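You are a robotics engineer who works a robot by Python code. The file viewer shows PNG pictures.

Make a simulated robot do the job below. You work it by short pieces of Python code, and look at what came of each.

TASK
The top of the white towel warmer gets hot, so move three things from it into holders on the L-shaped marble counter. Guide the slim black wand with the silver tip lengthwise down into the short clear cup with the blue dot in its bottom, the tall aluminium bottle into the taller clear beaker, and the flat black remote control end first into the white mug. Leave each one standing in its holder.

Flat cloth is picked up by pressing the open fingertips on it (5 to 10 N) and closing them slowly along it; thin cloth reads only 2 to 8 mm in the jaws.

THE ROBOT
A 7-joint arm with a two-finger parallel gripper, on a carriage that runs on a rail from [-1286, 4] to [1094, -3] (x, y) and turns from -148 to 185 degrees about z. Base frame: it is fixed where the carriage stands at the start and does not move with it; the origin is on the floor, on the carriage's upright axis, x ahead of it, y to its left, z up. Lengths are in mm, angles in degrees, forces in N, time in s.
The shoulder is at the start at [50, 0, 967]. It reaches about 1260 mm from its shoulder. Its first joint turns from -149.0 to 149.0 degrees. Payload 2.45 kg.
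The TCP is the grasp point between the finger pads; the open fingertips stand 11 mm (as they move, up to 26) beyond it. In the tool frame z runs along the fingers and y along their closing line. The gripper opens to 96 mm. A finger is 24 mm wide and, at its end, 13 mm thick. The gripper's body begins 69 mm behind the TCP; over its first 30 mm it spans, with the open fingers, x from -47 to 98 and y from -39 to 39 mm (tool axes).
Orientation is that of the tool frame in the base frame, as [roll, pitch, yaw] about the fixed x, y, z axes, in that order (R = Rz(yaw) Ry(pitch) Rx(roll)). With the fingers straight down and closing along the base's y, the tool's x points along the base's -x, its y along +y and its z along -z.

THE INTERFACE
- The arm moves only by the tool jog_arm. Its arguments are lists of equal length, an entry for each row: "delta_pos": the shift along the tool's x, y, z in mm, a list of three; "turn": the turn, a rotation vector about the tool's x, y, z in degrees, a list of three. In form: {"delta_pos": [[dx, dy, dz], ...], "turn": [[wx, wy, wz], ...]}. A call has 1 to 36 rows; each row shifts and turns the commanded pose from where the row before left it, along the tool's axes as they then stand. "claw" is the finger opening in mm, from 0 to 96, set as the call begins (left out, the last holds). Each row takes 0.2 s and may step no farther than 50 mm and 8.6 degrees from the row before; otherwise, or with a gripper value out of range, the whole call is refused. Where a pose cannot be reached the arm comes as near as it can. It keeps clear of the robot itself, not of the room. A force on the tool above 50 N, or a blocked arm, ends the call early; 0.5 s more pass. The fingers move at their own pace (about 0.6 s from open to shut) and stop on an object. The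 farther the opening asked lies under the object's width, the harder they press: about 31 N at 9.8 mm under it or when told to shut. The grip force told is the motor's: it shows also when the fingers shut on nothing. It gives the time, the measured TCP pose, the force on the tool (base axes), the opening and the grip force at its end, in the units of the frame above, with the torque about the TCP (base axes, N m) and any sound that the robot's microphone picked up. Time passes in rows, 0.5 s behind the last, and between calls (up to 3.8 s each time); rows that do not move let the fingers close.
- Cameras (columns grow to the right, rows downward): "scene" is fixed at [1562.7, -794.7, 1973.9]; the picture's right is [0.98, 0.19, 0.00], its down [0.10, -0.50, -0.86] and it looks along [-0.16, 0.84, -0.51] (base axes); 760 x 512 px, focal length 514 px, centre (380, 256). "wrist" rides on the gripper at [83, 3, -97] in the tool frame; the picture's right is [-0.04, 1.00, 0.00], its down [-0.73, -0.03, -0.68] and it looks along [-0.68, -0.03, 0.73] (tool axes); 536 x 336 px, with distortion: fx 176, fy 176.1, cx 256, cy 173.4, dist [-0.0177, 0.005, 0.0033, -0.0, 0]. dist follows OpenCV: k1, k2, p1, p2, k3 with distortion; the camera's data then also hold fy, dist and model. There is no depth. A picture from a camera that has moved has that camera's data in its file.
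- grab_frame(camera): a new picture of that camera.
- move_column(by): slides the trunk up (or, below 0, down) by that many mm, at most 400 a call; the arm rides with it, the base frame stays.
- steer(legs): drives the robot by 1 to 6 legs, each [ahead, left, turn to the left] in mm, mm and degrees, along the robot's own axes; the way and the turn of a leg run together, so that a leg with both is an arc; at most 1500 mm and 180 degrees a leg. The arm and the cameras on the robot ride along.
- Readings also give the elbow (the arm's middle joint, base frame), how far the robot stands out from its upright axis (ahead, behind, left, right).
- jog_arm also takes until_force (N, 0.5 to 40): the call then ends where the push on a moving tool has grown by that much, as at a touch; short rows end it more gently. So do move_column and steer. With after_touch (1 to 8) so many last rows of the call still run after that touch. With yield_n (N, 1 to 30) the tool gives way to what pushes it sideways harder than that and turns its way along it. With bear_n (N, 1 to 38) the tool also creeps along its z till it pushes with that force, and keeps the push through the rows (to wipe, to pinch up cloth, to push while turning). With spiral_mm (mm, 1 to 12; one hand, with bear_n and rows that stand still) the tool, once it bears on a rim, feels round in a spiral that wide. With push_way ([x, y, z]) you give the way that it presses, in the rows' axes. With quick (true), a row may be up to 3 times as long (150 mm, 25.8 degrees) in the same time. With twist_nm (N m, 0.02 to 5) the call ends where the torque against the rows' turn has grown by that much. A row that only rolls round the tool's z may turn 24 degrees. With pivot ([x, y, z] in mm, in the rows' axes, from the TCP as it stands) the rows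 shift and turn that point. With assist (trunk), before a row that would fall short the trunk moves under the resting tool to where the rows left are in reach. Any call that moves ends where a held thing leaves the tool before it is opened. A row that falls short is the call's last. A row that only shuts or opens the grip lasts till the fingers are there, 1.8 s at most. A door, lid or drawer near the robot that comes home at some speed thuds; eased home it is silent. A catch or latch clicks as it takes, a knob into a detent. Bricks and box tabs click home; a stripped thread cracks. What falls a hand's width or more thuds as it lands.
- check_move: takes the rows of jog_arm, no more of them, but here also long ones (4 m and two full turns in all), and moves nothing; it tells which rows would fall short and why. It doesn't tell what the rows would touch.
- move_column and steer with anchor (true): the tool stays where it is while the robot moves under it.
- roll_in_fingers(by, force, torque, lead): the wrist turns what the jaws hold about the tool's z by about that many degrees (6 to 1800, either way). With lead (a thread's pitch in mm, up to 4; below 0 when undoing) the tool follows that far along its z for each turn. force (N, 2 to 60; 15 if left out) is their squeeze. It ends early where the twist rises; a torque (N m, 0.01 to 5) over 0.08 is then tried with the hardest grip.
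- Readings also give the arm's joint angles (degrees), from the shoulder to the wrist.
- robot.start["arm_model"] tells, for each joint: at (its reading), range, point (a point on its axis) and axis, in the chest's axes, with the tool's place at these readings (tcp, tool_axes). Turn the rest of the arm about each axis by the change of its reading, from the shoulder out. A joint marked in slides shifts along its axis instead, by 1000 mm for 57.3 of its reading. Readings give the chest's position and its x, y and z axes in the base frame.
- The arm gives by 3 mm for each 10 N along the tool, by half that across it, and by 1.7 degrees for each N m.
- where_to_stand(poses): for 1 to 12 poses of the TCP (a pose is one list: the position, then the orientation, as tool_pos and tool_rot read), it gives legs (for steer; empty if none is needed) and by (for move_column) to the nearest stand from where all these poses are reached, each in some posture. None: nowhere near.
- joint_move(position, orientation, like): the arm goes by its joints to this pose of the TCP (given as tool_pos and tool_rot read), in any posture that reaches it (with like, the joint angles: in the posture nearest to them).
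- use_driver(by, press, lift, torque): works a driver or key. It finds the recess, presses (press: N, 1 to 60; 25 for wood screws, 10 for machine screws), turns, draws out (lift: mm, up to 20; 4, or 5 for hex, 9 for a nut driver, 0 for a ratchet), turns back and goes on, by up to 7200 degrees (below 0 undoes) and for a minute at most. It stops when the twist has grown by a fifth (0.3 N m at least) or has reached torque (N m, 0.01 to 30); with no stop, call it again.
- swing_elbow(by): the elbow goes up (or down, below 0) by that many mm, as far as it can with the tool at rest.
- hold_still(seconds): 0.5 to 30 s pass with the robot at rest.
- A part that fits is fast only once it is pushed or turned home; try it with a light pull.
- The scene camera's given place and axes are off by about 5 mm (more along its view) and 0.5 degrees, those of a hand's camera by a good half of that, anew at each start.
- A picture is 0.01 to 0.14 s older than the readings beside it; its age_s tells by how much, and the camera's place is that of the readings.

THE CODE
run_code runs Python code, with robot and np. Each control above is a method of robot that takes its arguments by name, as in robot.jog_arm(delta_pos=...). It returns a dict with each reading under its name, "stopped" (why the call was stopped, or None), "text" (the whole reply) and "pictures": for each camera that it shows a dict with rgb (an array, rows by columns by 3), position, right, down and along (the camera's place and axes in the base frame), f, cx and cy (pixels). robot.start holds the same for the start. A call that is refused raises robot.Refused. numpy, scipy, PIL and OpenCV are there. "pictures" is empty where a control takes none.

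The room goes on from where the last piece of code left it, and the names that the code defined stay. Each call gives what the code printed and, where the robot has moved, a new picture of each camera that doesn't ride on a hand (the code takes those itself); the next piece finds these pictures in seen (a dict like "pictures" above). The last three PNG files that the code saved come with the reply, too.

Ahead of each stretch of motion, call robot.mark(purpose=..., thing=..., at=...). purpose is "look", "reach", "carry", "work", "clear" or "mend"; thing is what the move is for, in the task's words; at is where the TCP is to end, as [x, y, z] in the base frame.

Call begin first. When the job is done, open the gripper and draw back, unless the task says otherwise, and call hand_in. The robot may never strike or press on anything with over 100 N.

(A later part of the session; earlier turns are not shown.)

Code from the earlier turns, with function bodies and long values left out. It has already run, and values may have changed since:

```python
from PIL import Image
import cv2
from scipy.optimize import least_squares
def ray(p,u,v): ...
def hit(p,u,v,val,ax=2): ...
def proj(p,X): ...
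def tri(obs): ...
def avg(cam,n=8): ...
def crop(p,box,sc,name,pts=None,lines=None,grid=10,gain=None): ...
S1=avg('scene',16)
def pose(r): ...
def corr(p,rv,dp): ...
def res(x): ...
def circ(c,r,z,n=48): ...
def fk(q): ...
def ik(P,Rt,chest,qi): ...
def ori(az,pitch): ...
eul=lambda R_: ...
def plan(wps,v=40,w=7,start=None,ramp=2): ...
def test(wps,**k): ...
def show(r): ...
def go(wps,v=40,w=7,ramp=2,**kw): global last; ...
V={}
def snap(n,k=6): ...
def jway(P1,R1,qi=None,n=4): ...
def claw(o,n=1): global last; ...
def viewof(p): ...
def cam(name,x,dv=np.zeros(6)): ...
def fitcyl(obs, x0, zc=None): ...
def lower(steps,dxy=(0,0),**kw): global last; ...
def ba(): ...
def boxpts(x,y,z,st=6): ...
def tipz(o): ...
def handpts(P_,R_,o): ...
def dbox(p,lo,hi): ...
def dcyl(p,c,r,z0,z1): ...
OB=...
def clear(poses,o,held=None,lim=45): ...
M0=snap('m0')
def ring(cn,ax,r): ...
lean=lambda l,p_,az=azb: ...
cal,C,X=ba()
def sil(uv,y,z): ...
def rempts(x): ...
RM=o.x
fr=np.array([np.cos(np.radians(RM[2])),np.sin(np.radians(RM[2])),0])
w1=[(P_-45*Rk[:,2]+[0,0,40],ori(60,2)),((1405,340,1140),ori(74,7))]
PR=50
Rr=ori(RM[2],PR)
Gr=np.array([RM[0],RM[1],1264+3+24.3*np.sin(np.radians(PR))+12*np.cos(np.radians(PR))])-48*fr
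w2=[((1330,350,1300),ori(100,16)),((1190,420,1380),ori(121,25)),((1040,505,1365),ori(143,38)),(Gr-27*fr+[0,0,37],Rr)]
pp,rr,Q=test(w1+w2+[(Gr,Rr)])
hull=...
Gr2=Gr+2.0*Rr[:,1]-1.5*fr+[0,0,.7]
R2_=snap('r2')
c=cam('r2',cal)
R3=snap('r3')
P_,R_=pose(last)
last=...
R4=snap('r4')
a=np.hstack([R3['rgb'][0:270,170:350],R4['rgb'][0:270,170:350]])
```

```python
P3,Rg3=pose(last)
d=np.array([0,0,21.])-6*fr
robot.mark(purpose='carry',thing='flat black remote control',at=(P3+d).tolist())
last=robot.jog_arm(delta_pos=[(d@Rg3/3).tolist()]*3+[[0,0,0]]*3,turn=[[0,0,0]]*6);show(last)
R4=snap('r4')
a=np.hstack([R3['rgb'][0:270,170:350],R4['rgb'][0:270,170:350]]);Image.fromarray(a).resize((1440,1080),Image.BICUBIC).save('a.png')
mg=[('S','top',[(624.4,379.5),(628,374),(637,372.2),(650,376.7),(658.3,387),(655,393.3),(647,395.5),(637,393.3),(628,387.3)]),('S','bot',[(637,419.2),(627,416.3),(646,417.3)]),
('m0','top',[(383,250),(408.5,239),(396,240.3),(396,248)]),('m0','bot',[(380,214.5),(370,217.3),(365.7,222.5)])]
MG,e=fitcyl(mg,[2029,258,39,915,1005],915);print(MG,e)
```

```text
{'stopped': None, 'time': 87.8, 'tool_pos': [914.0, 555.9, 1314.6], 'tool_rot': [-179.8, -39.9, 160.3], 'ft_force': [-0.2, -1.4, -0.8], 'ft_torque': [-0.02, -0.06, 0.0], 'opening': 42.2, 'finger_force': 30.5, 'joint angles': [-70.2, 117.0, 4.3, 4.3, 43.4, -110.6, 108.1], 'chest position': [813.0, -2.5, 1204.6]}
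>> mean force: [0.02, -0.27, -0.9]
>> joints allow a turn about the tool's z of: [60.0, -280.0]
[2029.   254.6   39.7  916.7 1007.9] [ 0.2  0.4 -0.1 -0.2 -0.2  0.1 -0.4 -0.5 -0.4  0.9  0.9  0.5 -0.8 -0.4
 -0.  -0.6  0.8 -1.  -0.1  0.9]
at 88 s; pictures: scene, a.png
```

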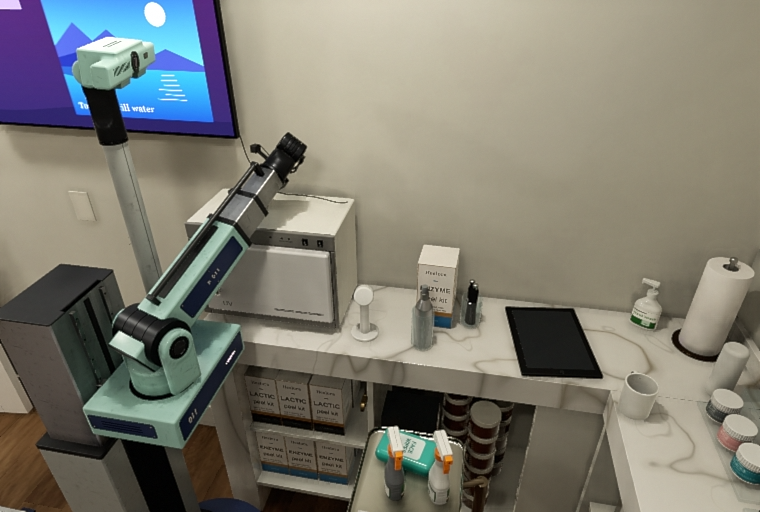

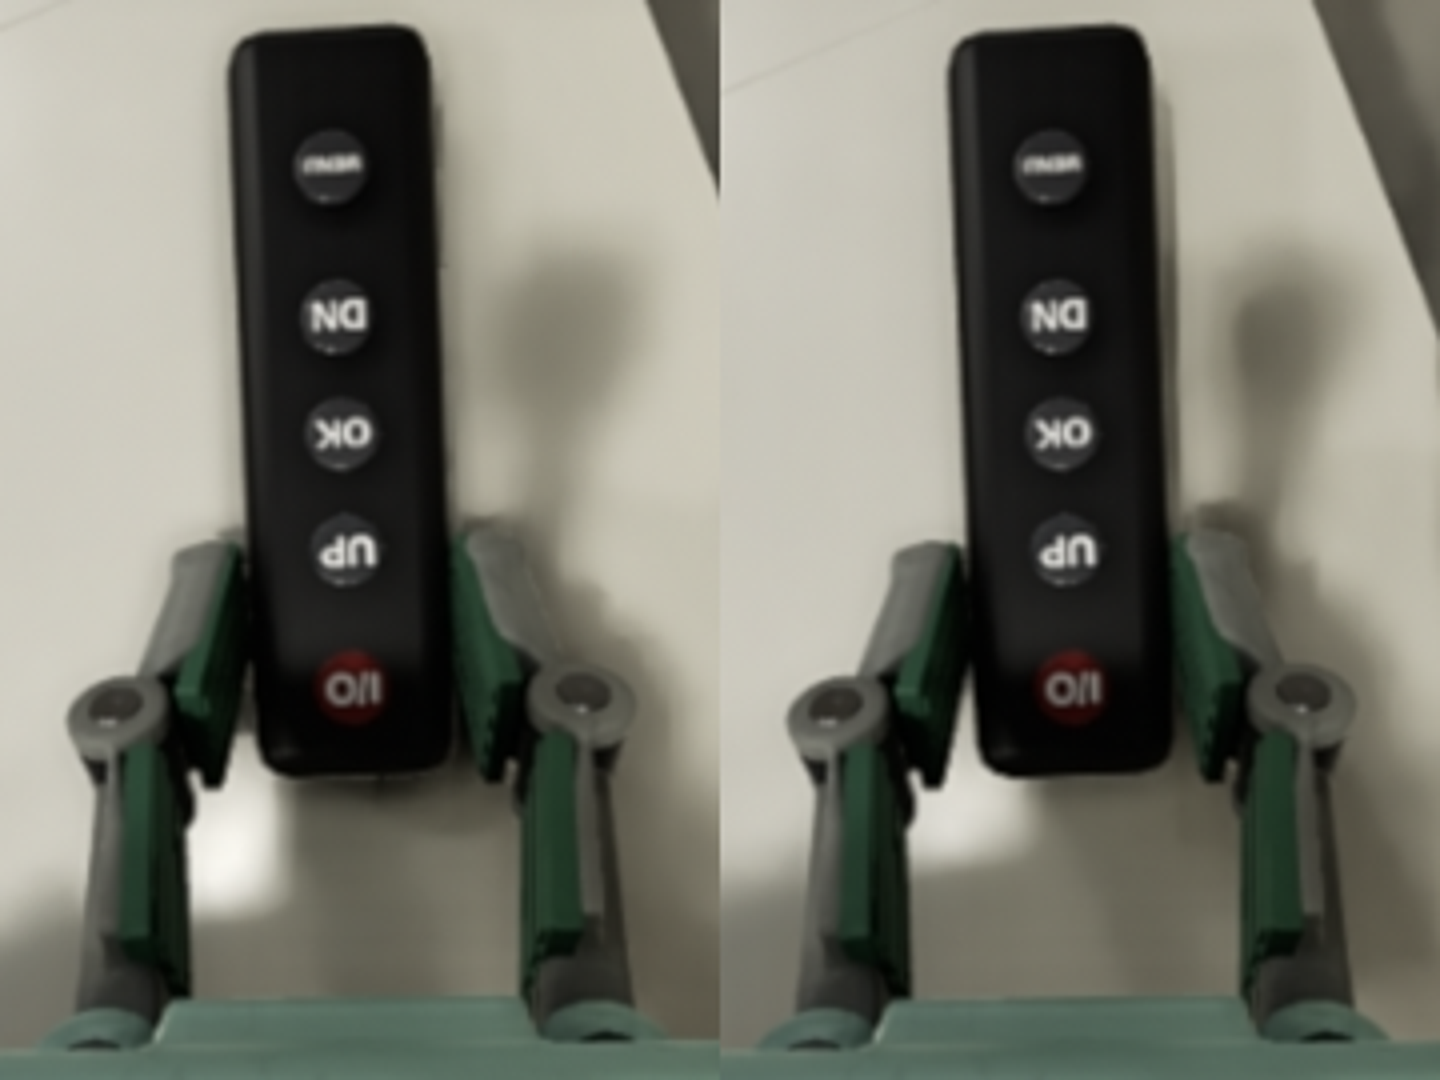

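```python
gv=np.array([-fr[1],fr[0],0])
rc=P3+fr*((np.array([862.5,572.7,0])-P3)@fr);rc[2]=1274
heldR=(rc+boxpts((-73,73),(-21,21),(-9,10))@np.array([fr,gv,[0,0,1]])-P3)@Rg3
tipR=Rg3.T@(rc+73*fr-P3);axR=Rg3.T@fr;print(tipR,axR.round(3).tolist())
OB['mug']=lambda p:dcyl(p,(2029,255),40,915,1008)
Rm=ori(195,140);Tm=np.array([2029,255,0])-Rm@tipR;print('TCP for tip at z0',Tm)
def wjp(P_,j5,j6,j7):
    ch=np.array(last['chest position'])
    o=least_squares(lambda x:fk([x[0],x[1],x[2],x[2],j5,j6,j7])[0]+ch-P_,[-30,105,6]);x=o.x
    return (P_,fk([x[0],x[1],x[2],x[2],j5,j6,j7])[1])
wp=[wjp((1040,525,1345),42,-105,103),wjp((1250,465,1350),34,-92,84),wjp((1500,400,1315),22,-72,52),wjp((1750,320,1245),9,-51,19),((Tm[0]-65,Tm[1]+2,1175),Rm)]
pp,rr,Q=test(wp,v=38,w=6,ramp=3);clear(zip(pp[3:],rr[3:].as_matrix()),42,heldR,lim=120);print(Q[::3])
print(np.array([a+b@tipR for a,b in zip(pp,rr.as_matrix())])[::2])
print(ik(Tm+[0,0,920],Rm,np.array(last['chest position']),Q[-1]))
```

```text
[80.6 -0.2 95.2] [0.765, -0.002, 0.644]
TCP for tip at z0 [2008.6  249.7  123. ]
32 rows; qmin [ -70.4   96.6    3.6    3.6    2.2 -110.4   -2.8] qmax [-12.9 121.5  14.1  14.1  43.2 -46.7 108.2] maxstep [3.9 1.6 0.8 0.8 2.5 3.4 5.3]
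every row is in reach
{'fing-warmer': 38, 'fing-wall': 113, 'body-warmer': 85, 'arm-warmer': 111, 'held-box': 66, 'held-beaker': 98, 'held-warmer': 30, 'held-wall': 79, 'held-mug': 46}
[[ -70.4  116.9    4.3    4.3   43.2 -110.4  108.2]
 [ -64.5  119.1    4.     4.    43.1 -108.   107.1]
 [ -53.4  121.2    3.7    3.7   40.8 -103.5   99.3]
 [ -43.8  121.4    3.6    3.6   36.5  -96.3   88.9]
 [ -36.   119.9    4.1    4.1   32.   -89.2   80. ]
 [ -30.4  116.6    4.9    4.9   26.4  -80.3   65.5]
 [ -25.9  112.5    6.1    6.1   21.4  -71.    50.4]
 [ -22.7  108.1    7.4    7.4   14.2  -61.1   36.9]
 [ -19.4  103.6    9.     9.     9.1  -52.3   23. ]
 [ -15.8  100.1   11.2   11.2    8.1  -48.9    8.8]
 [ -13.5   97.3   13.4   13.4    3.8  -47.1   -0.7]]
[[ 798.1  596.8 1293.3]
 [ 827.3  598.2 1302.8]
 [ 897.6  598.6 1321. ]
 [ 978.8  590.2 1324.1]
 [1062.3  579.5 1321.2]
 [1147.7  567.5 1316.9]
 [1232.7  553.3 1308.2]
 [1316.2  535.5 1287.8]
 [1399.4  514.2 1261.4]
 [1482.5  488.8 1234.6]
 [1566.9  458.  1204.4]
 [1651.   422.5 1172.5]
 [1731.   385.2 1142.6]
 [1804.3  348.3 1114.8]
 [1876.   308.9 1086.6]
 [1937.8  272.8 1062.2]
 [1964.   257.  1052. ]]
(array([-12. ,  88.7,  15.7,  15.7,   3.7, -38.8,  -4.8]), np.float64(4.294222884129992e-26))
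at 88 s; pictures: scene
```

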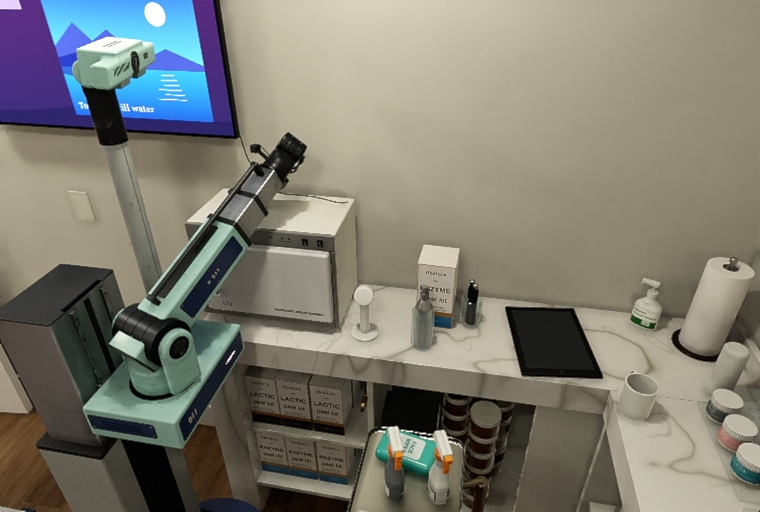

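```python
robot.mark(purpose='carry',thing='flat black remote control',at=[Tm[0],Tm[1],1044])
go(wp,v=38,w=6,ramp=3);R5=snap('r5');c=cam('r5',cal);P_,R_=pose(last)
print('tip',P_+R_@tipR,(R_@axR).round(3).tolist())
crop(R5,(130,0,390,270),4,'a.png',lines=[proj(c,circ((2029,255),39.7,z)) for z in (1008,)]+[hull(proj(c,P_+heldR@R_.T))])
crop(V['r5']['S'],(540,260,700,430),6,'b.png',lines=[hull(proj(C['S'],P_+heldR@R_.T))])
```

```text
{'stopped': None, 'time': 94.7, 'tool_pos': [1943.6, 252.7, 1173.1], 'tool_rot': [179.9, 49.6, -165.0], 'ft_force': [-1.0, -0.3, -1.4], 'ft_torque': [0.01, 0.01, 0.0], 'opening': 42.2, 'finger_force': 30.8, 'joint angles': [-12.9, 96.6, 14.1, 14.1, 2.4, -47.0, -3.0], 'chest position': [813.0, -2.5, 1204.6]}
>> joints allow a turn about the tool's z of: [170.0, -170.0]
tip [1963.2  257.9 1050. ] [-0.005, -0.002, -1.0]
at 95 s; pictures: scene, a.png, b.png
```

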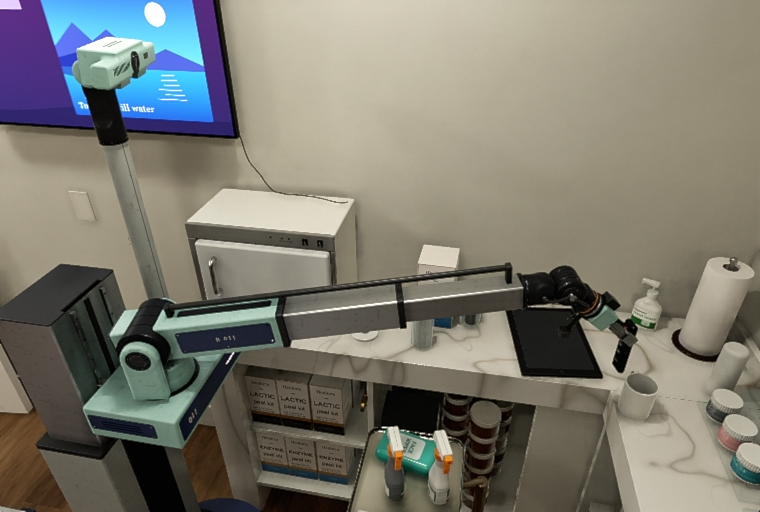

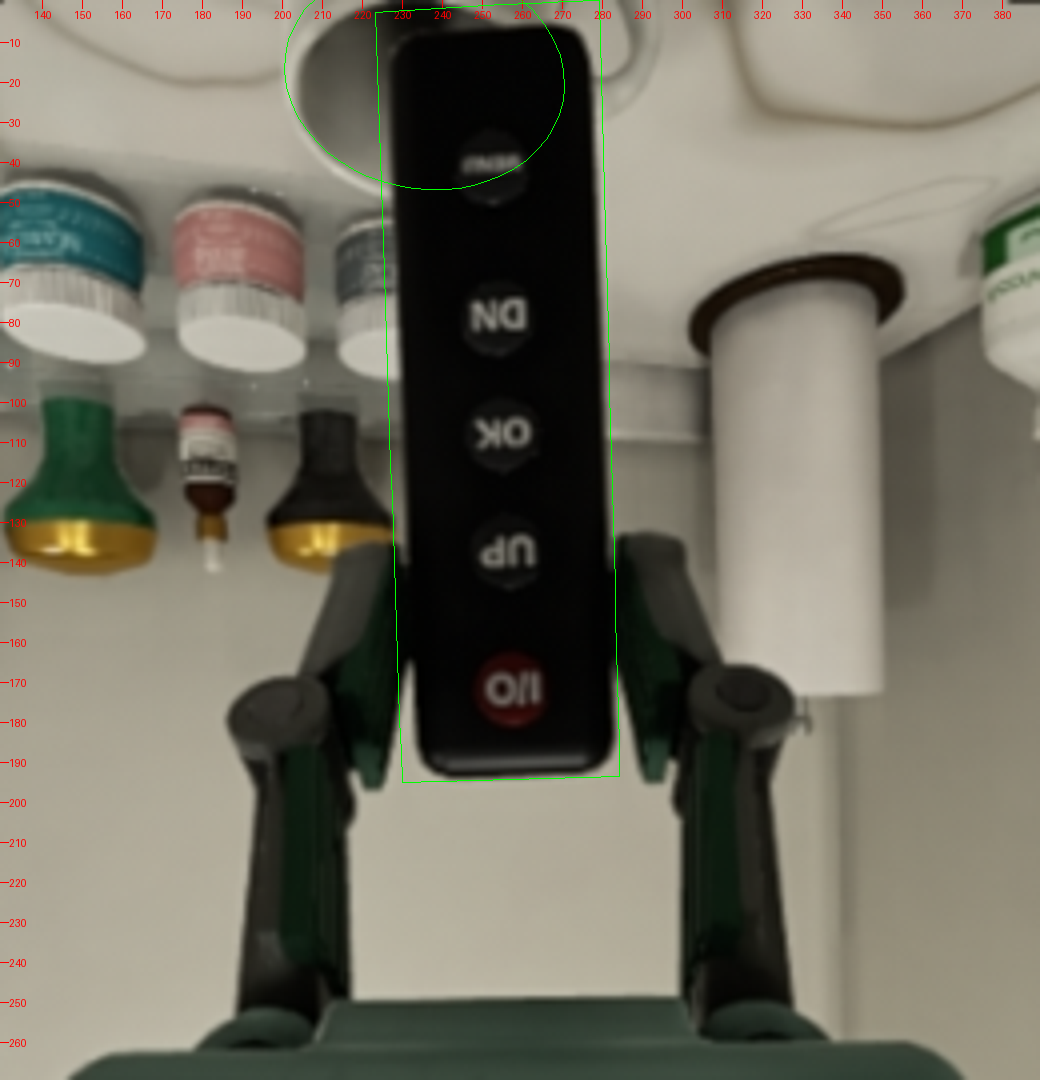

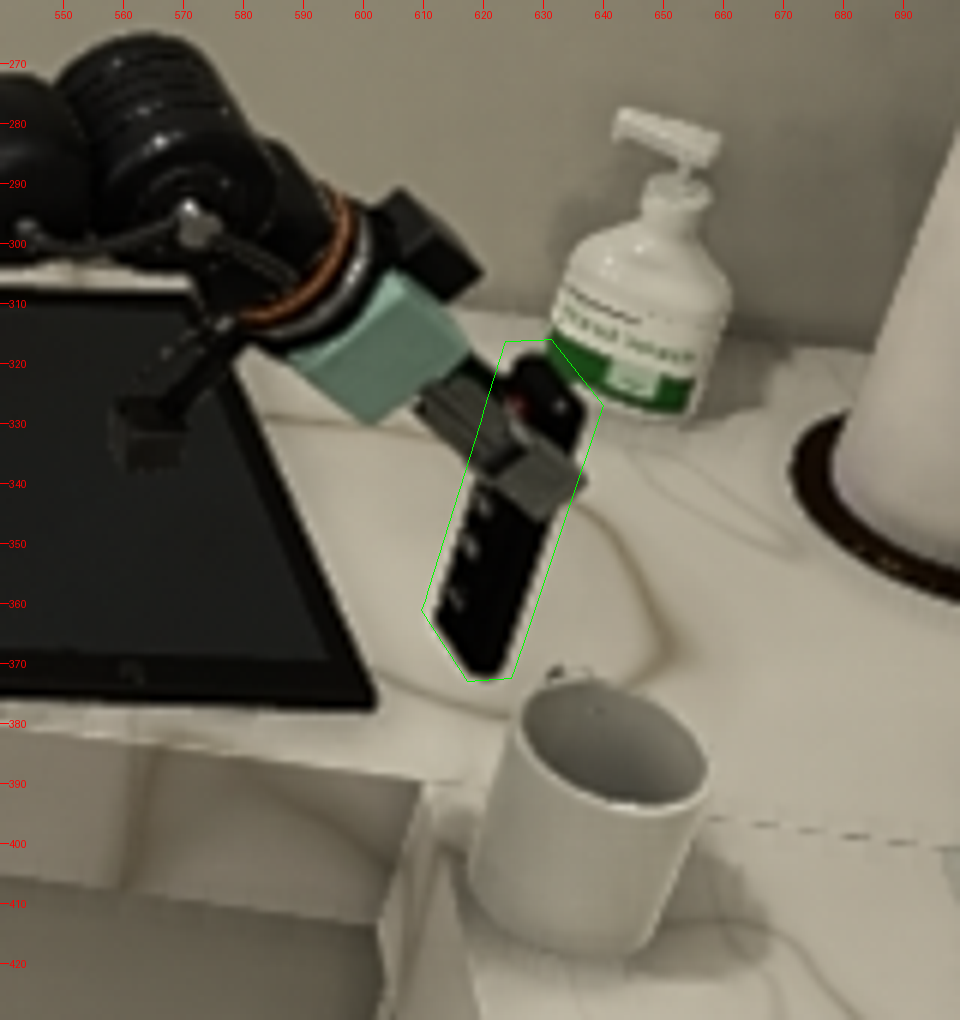

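```python
robot.mark(purpose='carry',thing='flat black remote control',at=[Tm[0]+1,Tm[1],1044])
go([((Tm[0]-15,Tm[1],1163),Rm),((Tm[0]+1,Tm[1],1143),Rm)],v=22,ramp=1);snap('r6');P_,R_=pose(last)
tp=P_+R_@tipR;print('tip',tp,(R_@axR).round(3).tolist())
crop(V['r6']['S'],(560,280,700,430),6,'b.png')
if np.linalg.norm(tp[:2]-[2030,255])<5:
    lower([5]*17+[3,3]+[2]*8,dxy=tuple(np.array([2030,255])-tp[:2]),until_force=2.5)
    R7=snap('r7');P_,R_=pose(last);print('tip',P_+R_@tipR,(R_@axR).round(3).tolist())
    crop(R7,(130,0,390,270),4,'a.png')
    crop(V['r7']['S'],(560,280,700,430),6,'c.png')
```

```text
{'stopped': None, 'time': 96.3, 'tool_pos': [2010.3, 248.3, 1142.9], 'tool_rot': [179.9, 50.1, -164.9], 'ft_force': [0.8, -0.9, -1.2], 'ft_torque': [-0.03, 0.03, 0.01], 'opening': 42.2, 'finger_force': 31.1, 'joint angles': [-11.9, 94.4, 15.8, 15.8, 3.5, -44.4, -4.6], 'chest position': [813.1, -2.5, 1204.6]}
>> joints allow a turn about the tool's z of: [170.0, -160.0]
tip [2030.9  253.8 1020. ] [0.004, 0.0, -1.0]
{'stopped': "stopped in row 24: the force on the tool changed by as much as was asked; the commanded pose now lies on the row's line, as far along as the tool got", 'time': 101.5, 'tool_pos': [2010.2, 249.7, 1048.5], 'tool_rot': [179.9, 50.1, -164.9], 'ft_force': [0.7, -0.1, -0.2], 'ft_torque': [0.01, -0.04, -0.02], 'opening': 42.2, 'finger_force': 30.6, 'joint angles': [-11.9, 89.0, 15.7, 15.7, 3.9, -39.0, -5.0], 'chest position': [813.0, -2.6, 1204.6]}
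>> joints allow a turn about the tool's z of: [170.0, -160.0]
>> stopped in row 24: the force on the tool changed by as much as was asked; the commanded pose now lies on the row's line, as far along as the tool got
tip [2030.8  255.2  925.6] [0.004, 0.0, -1.0]
at 102 s; pictures: scene, b.png, a.png, c.png
```

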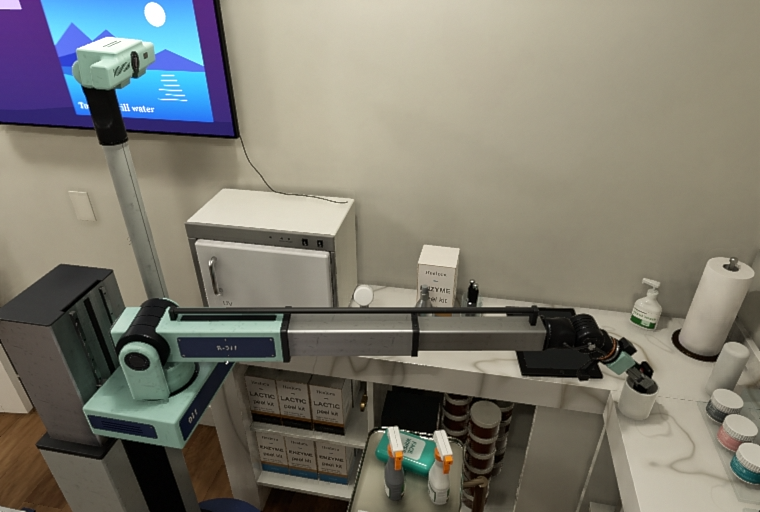

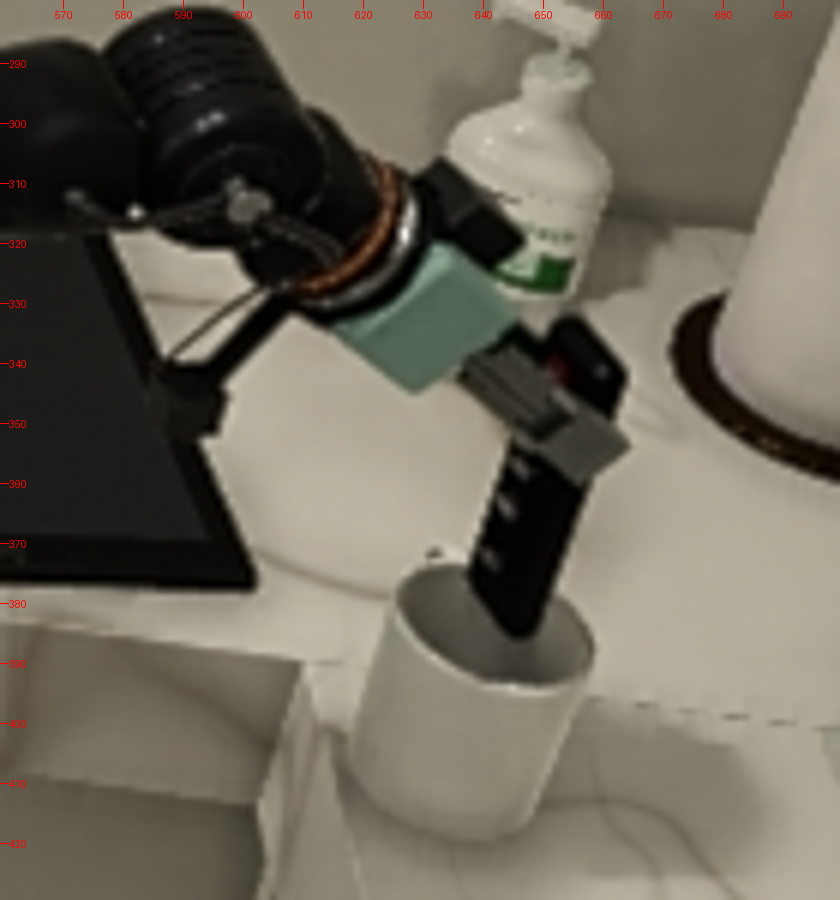

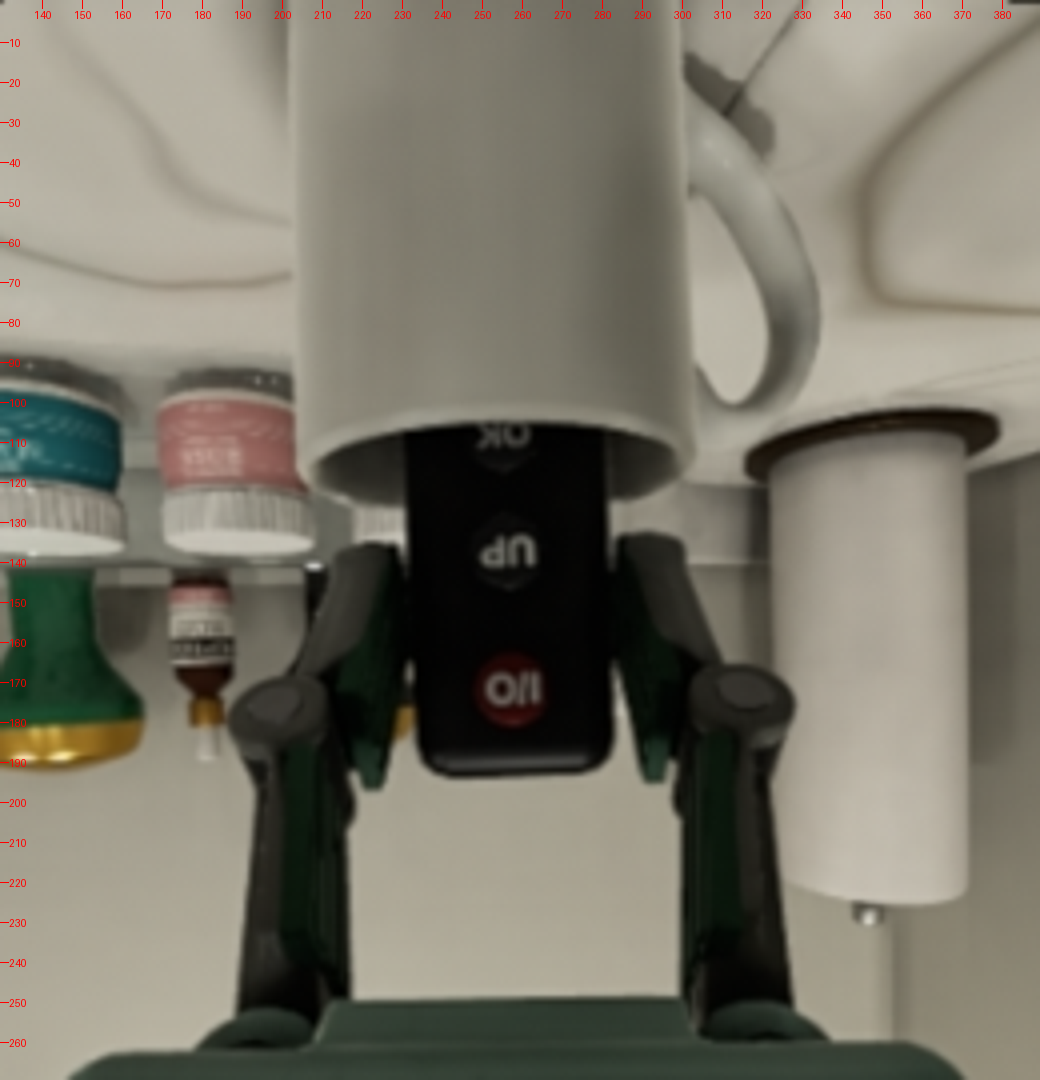

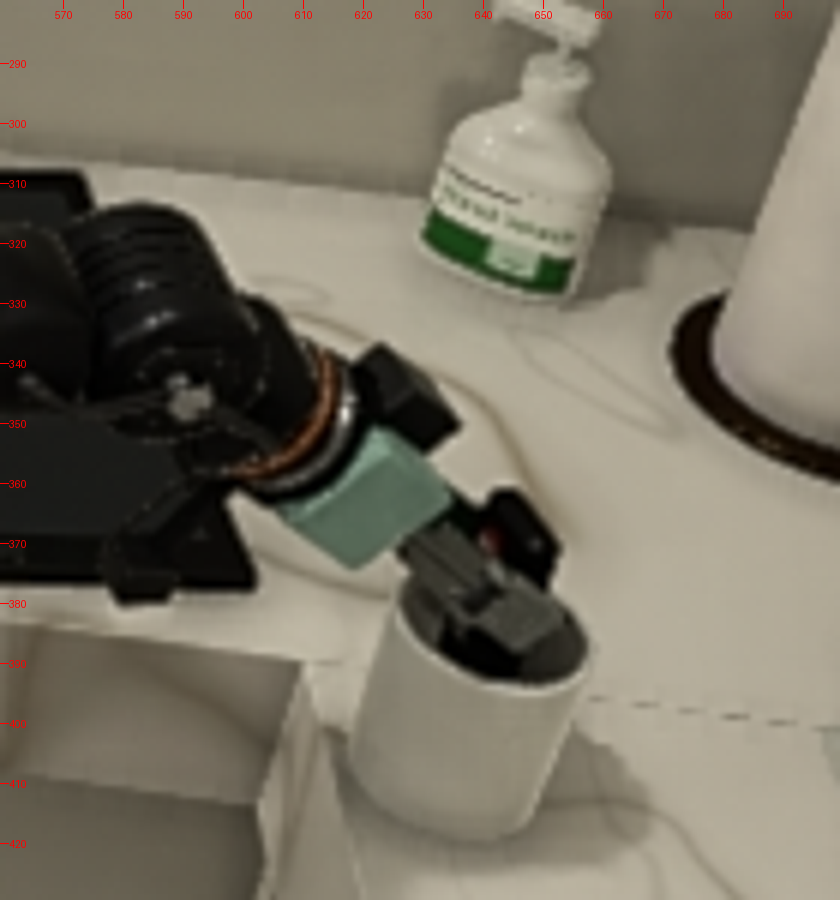

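```python
P_,R_=pose(last);E=P_-150*R_[:,2]+[-10,-25,55]
robot.mark(purpose='clear',thing='flat black remote control',at=E.tolist())
claw(70,2);R8=snap('r8')
wp=[(P_-60*R_[:,2]+[0,0,8],Rm),(E,Rm)]
go(wp,v=30);R9=snap('r9')
a=np.hstack([R8['rgb'][0:270,170:350],R9['rgb'][0:270,170:350]]);Image.fromarray(a).resize((1440,1080),Image.BICUBIC).save('a.png')
SF=avg('scene',12)
crop(SF,(340,230,700,440),4,'b.png',grid=20)
d=np.abs(SF['rgb'].astype(int)-S1['rgb'].astype(int)).clip(0,63).astype(np.uint8)*4
Image.fromarray(d).resize((1520,1024)).save('c.png')
```

```text
{'stopped': None, 'time': 102.5, 'tool_pos': [2009.8, 249.7, 1048.6], 'tool_rot': [179.9, 50.1, -164.9], 'ft_force': [0.2, -1.5, 0.5], 'ft_torque': [-0.03, -0.01, 0.01], 'opening': 69.9, 'finger_force': 0.0, 'joint angles': [-11.9, 89.0, 15.7, 15.7, 3.9, -39.0, -5.0], 'chest position': [813.0, -2.5, 1204.6]}
>> mean force: [0.32, -0.29, 0.29]
>> joints allow a turn about the tool's z of: [170.0, -160.0]
{'stopped': None, 'time': 104.8, 'tool_pos': [1887.8, 195.3, 1199.0], 'tool_rot': [179.9, 50.2, -165.4], 'ft_force': [0.2, 0.4, 0.0], 'ft_torque': [-0.02, -0.01, 0.01], 'opening': 69.9, 'finger_force': 0.0, 'joint angles': [-10.2, 98.6, 12.3, 12.3, 4.6, -48.6, -5.8], 'chest position': [812.9, -2.6, 1204.6]}
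>> joints allow a turn about the tool's z of: [170.0, -160.0]
at 105 s; pictures: scene, a.png, b.png, c.png
```

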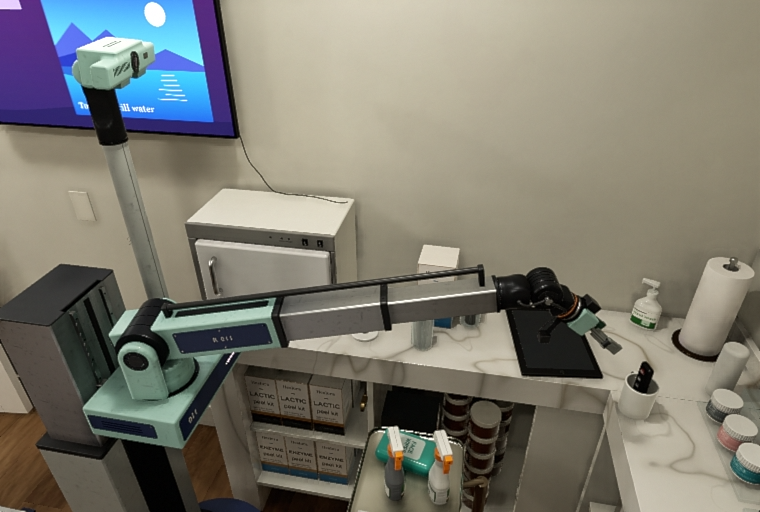

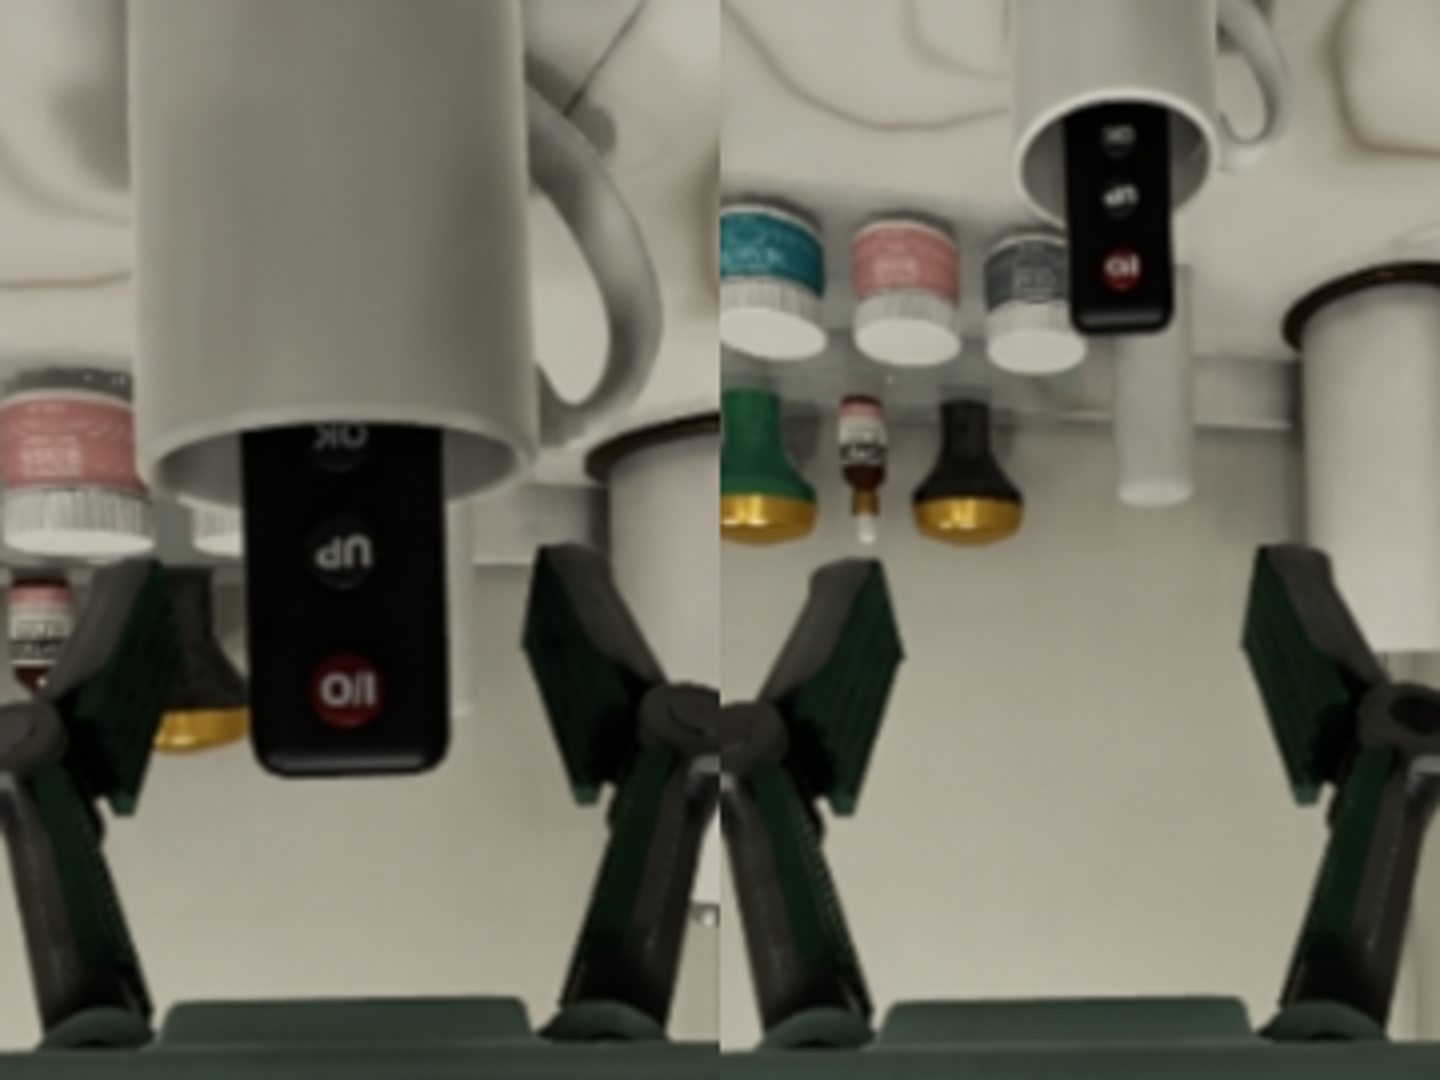

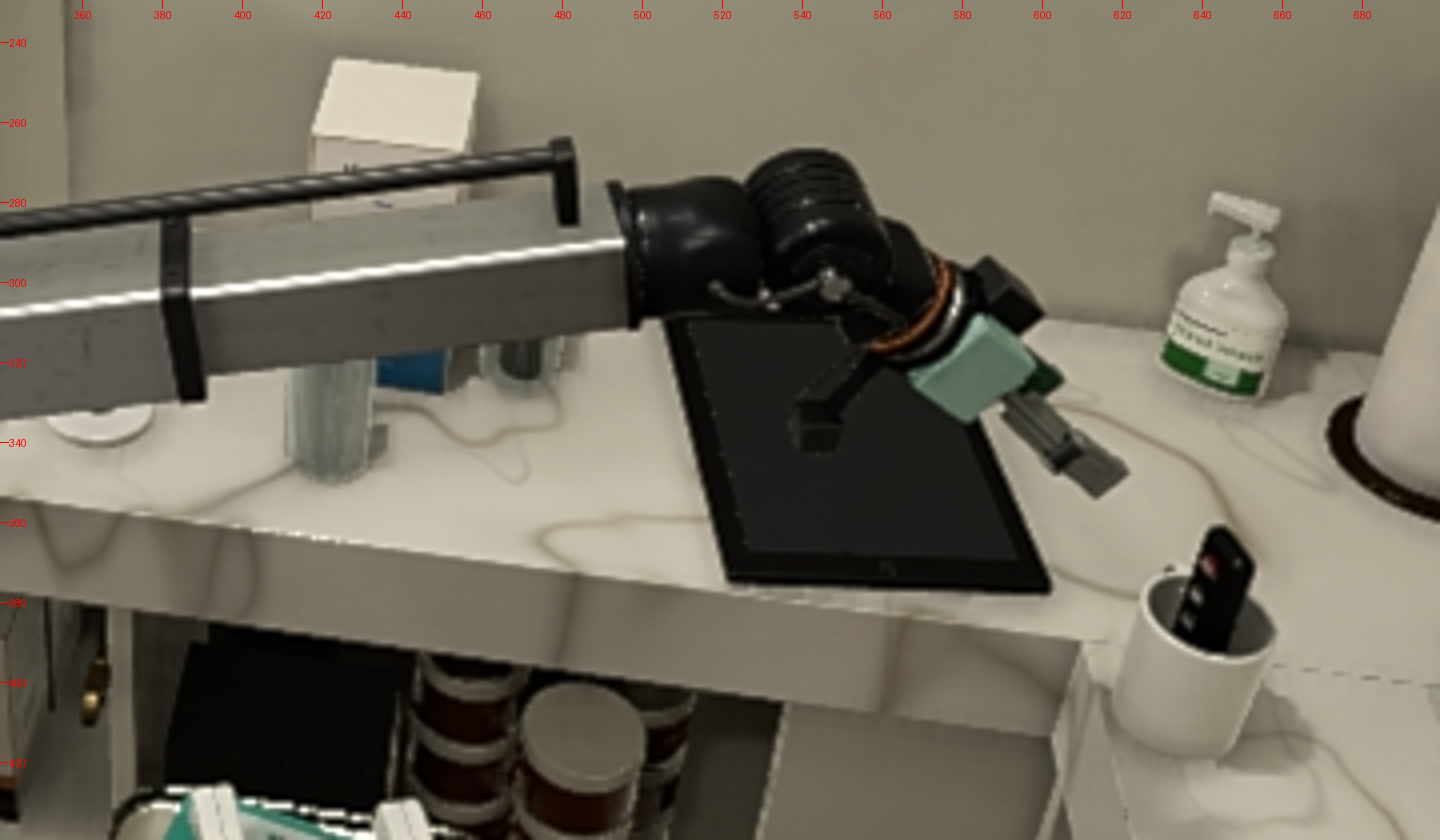

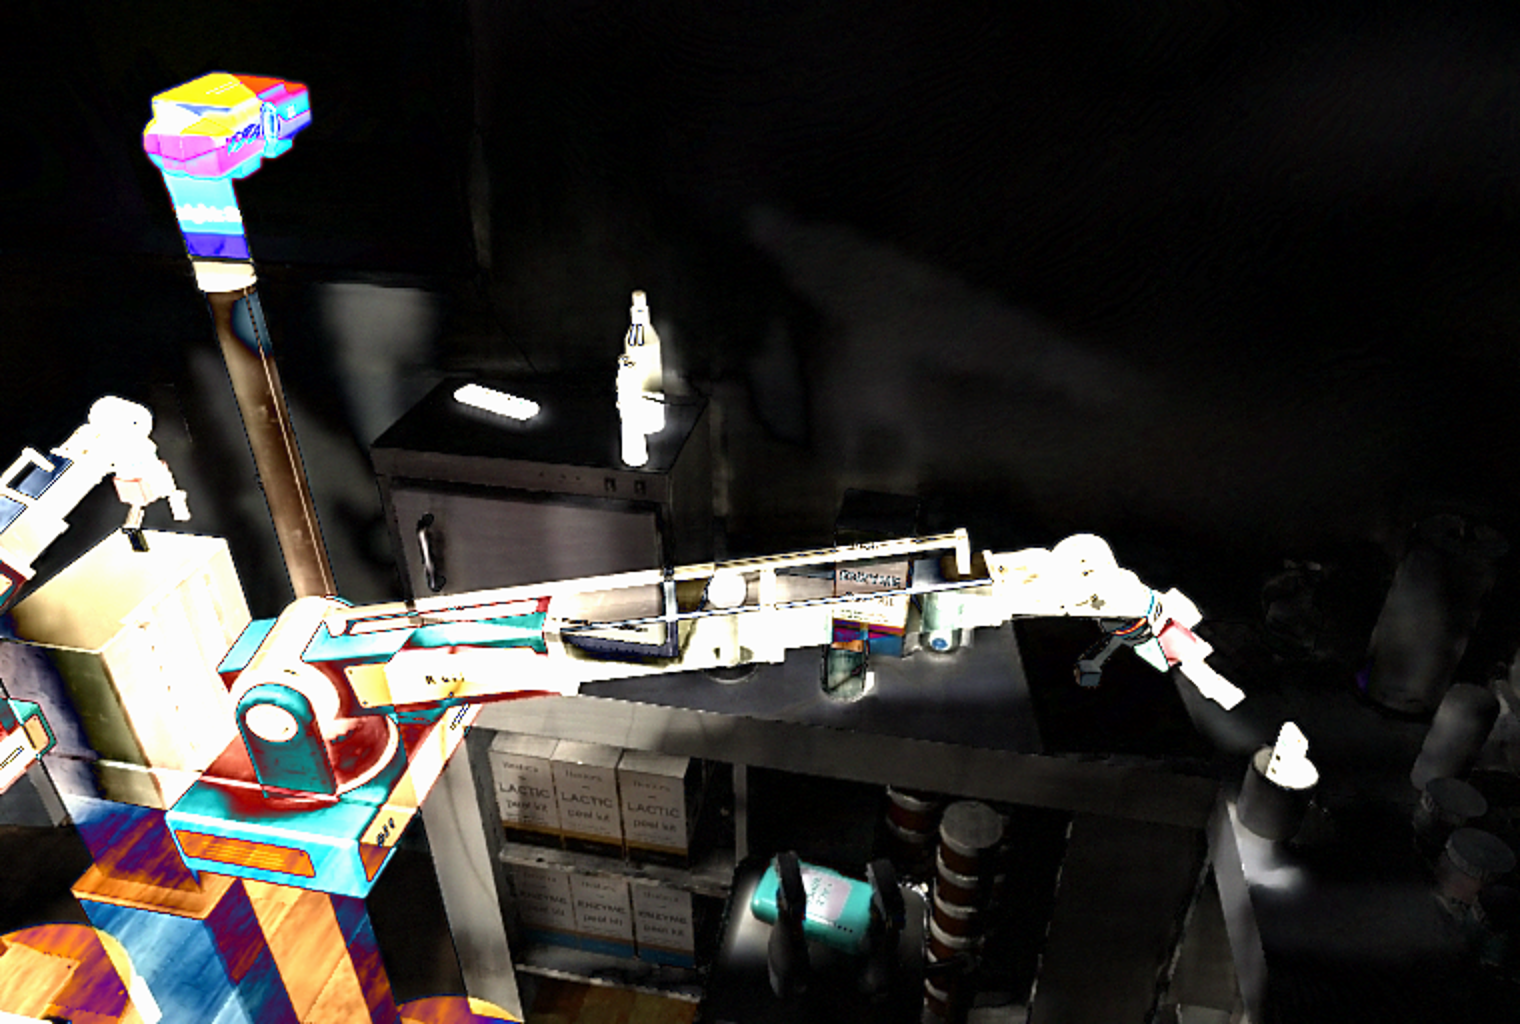

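```python
a=np.hstack([S1['rgb'][400:512,340:500],SF['rgb'][400:512,340:500]]);Image.fromarray(a).resize((1440,504),Image.BICUBIC).save('a.png')
a=np.hstack([S1['rgb'][225:260,260:340],SF['rgb'][225:260,260:340]]);Image.fromarray(a).resize((1440,315),Image.BICUBIC).save('b.png')
```

```text
at 105 s; pictures: a.png, b.png
```

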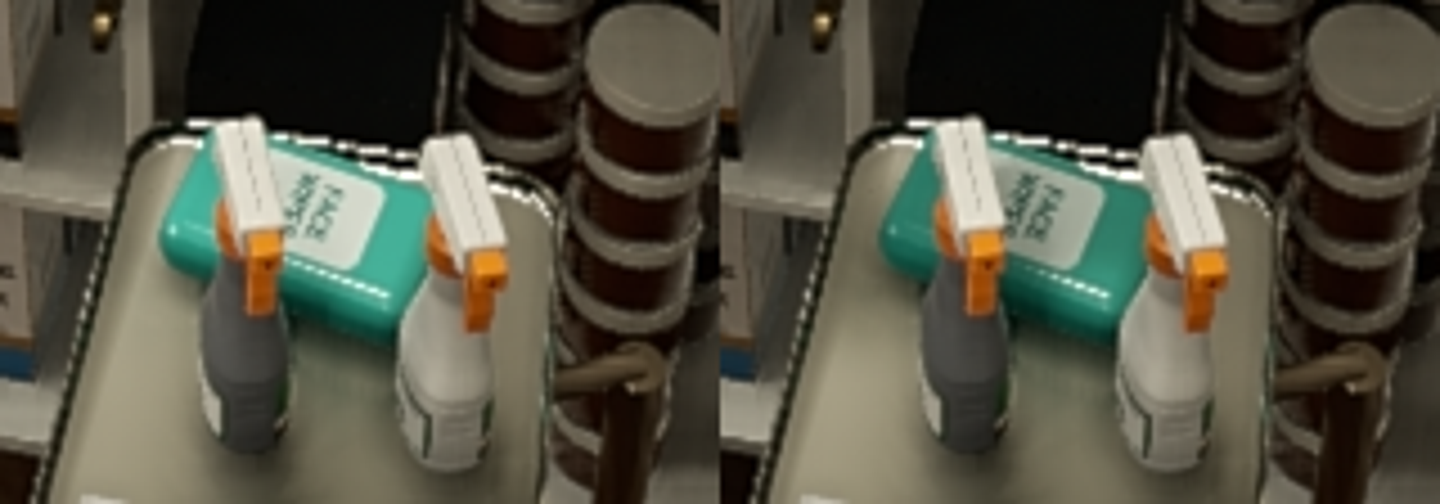

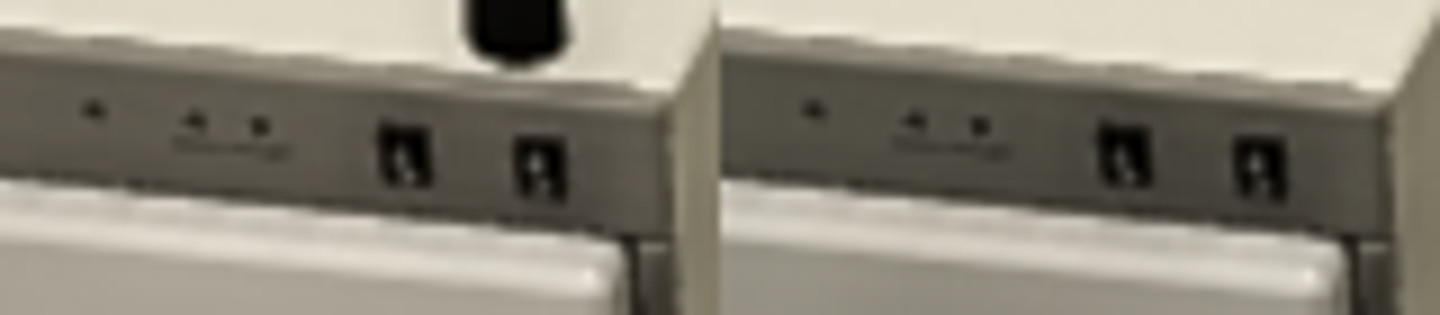

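Request:
hand_in()

```text
Handed in.
```

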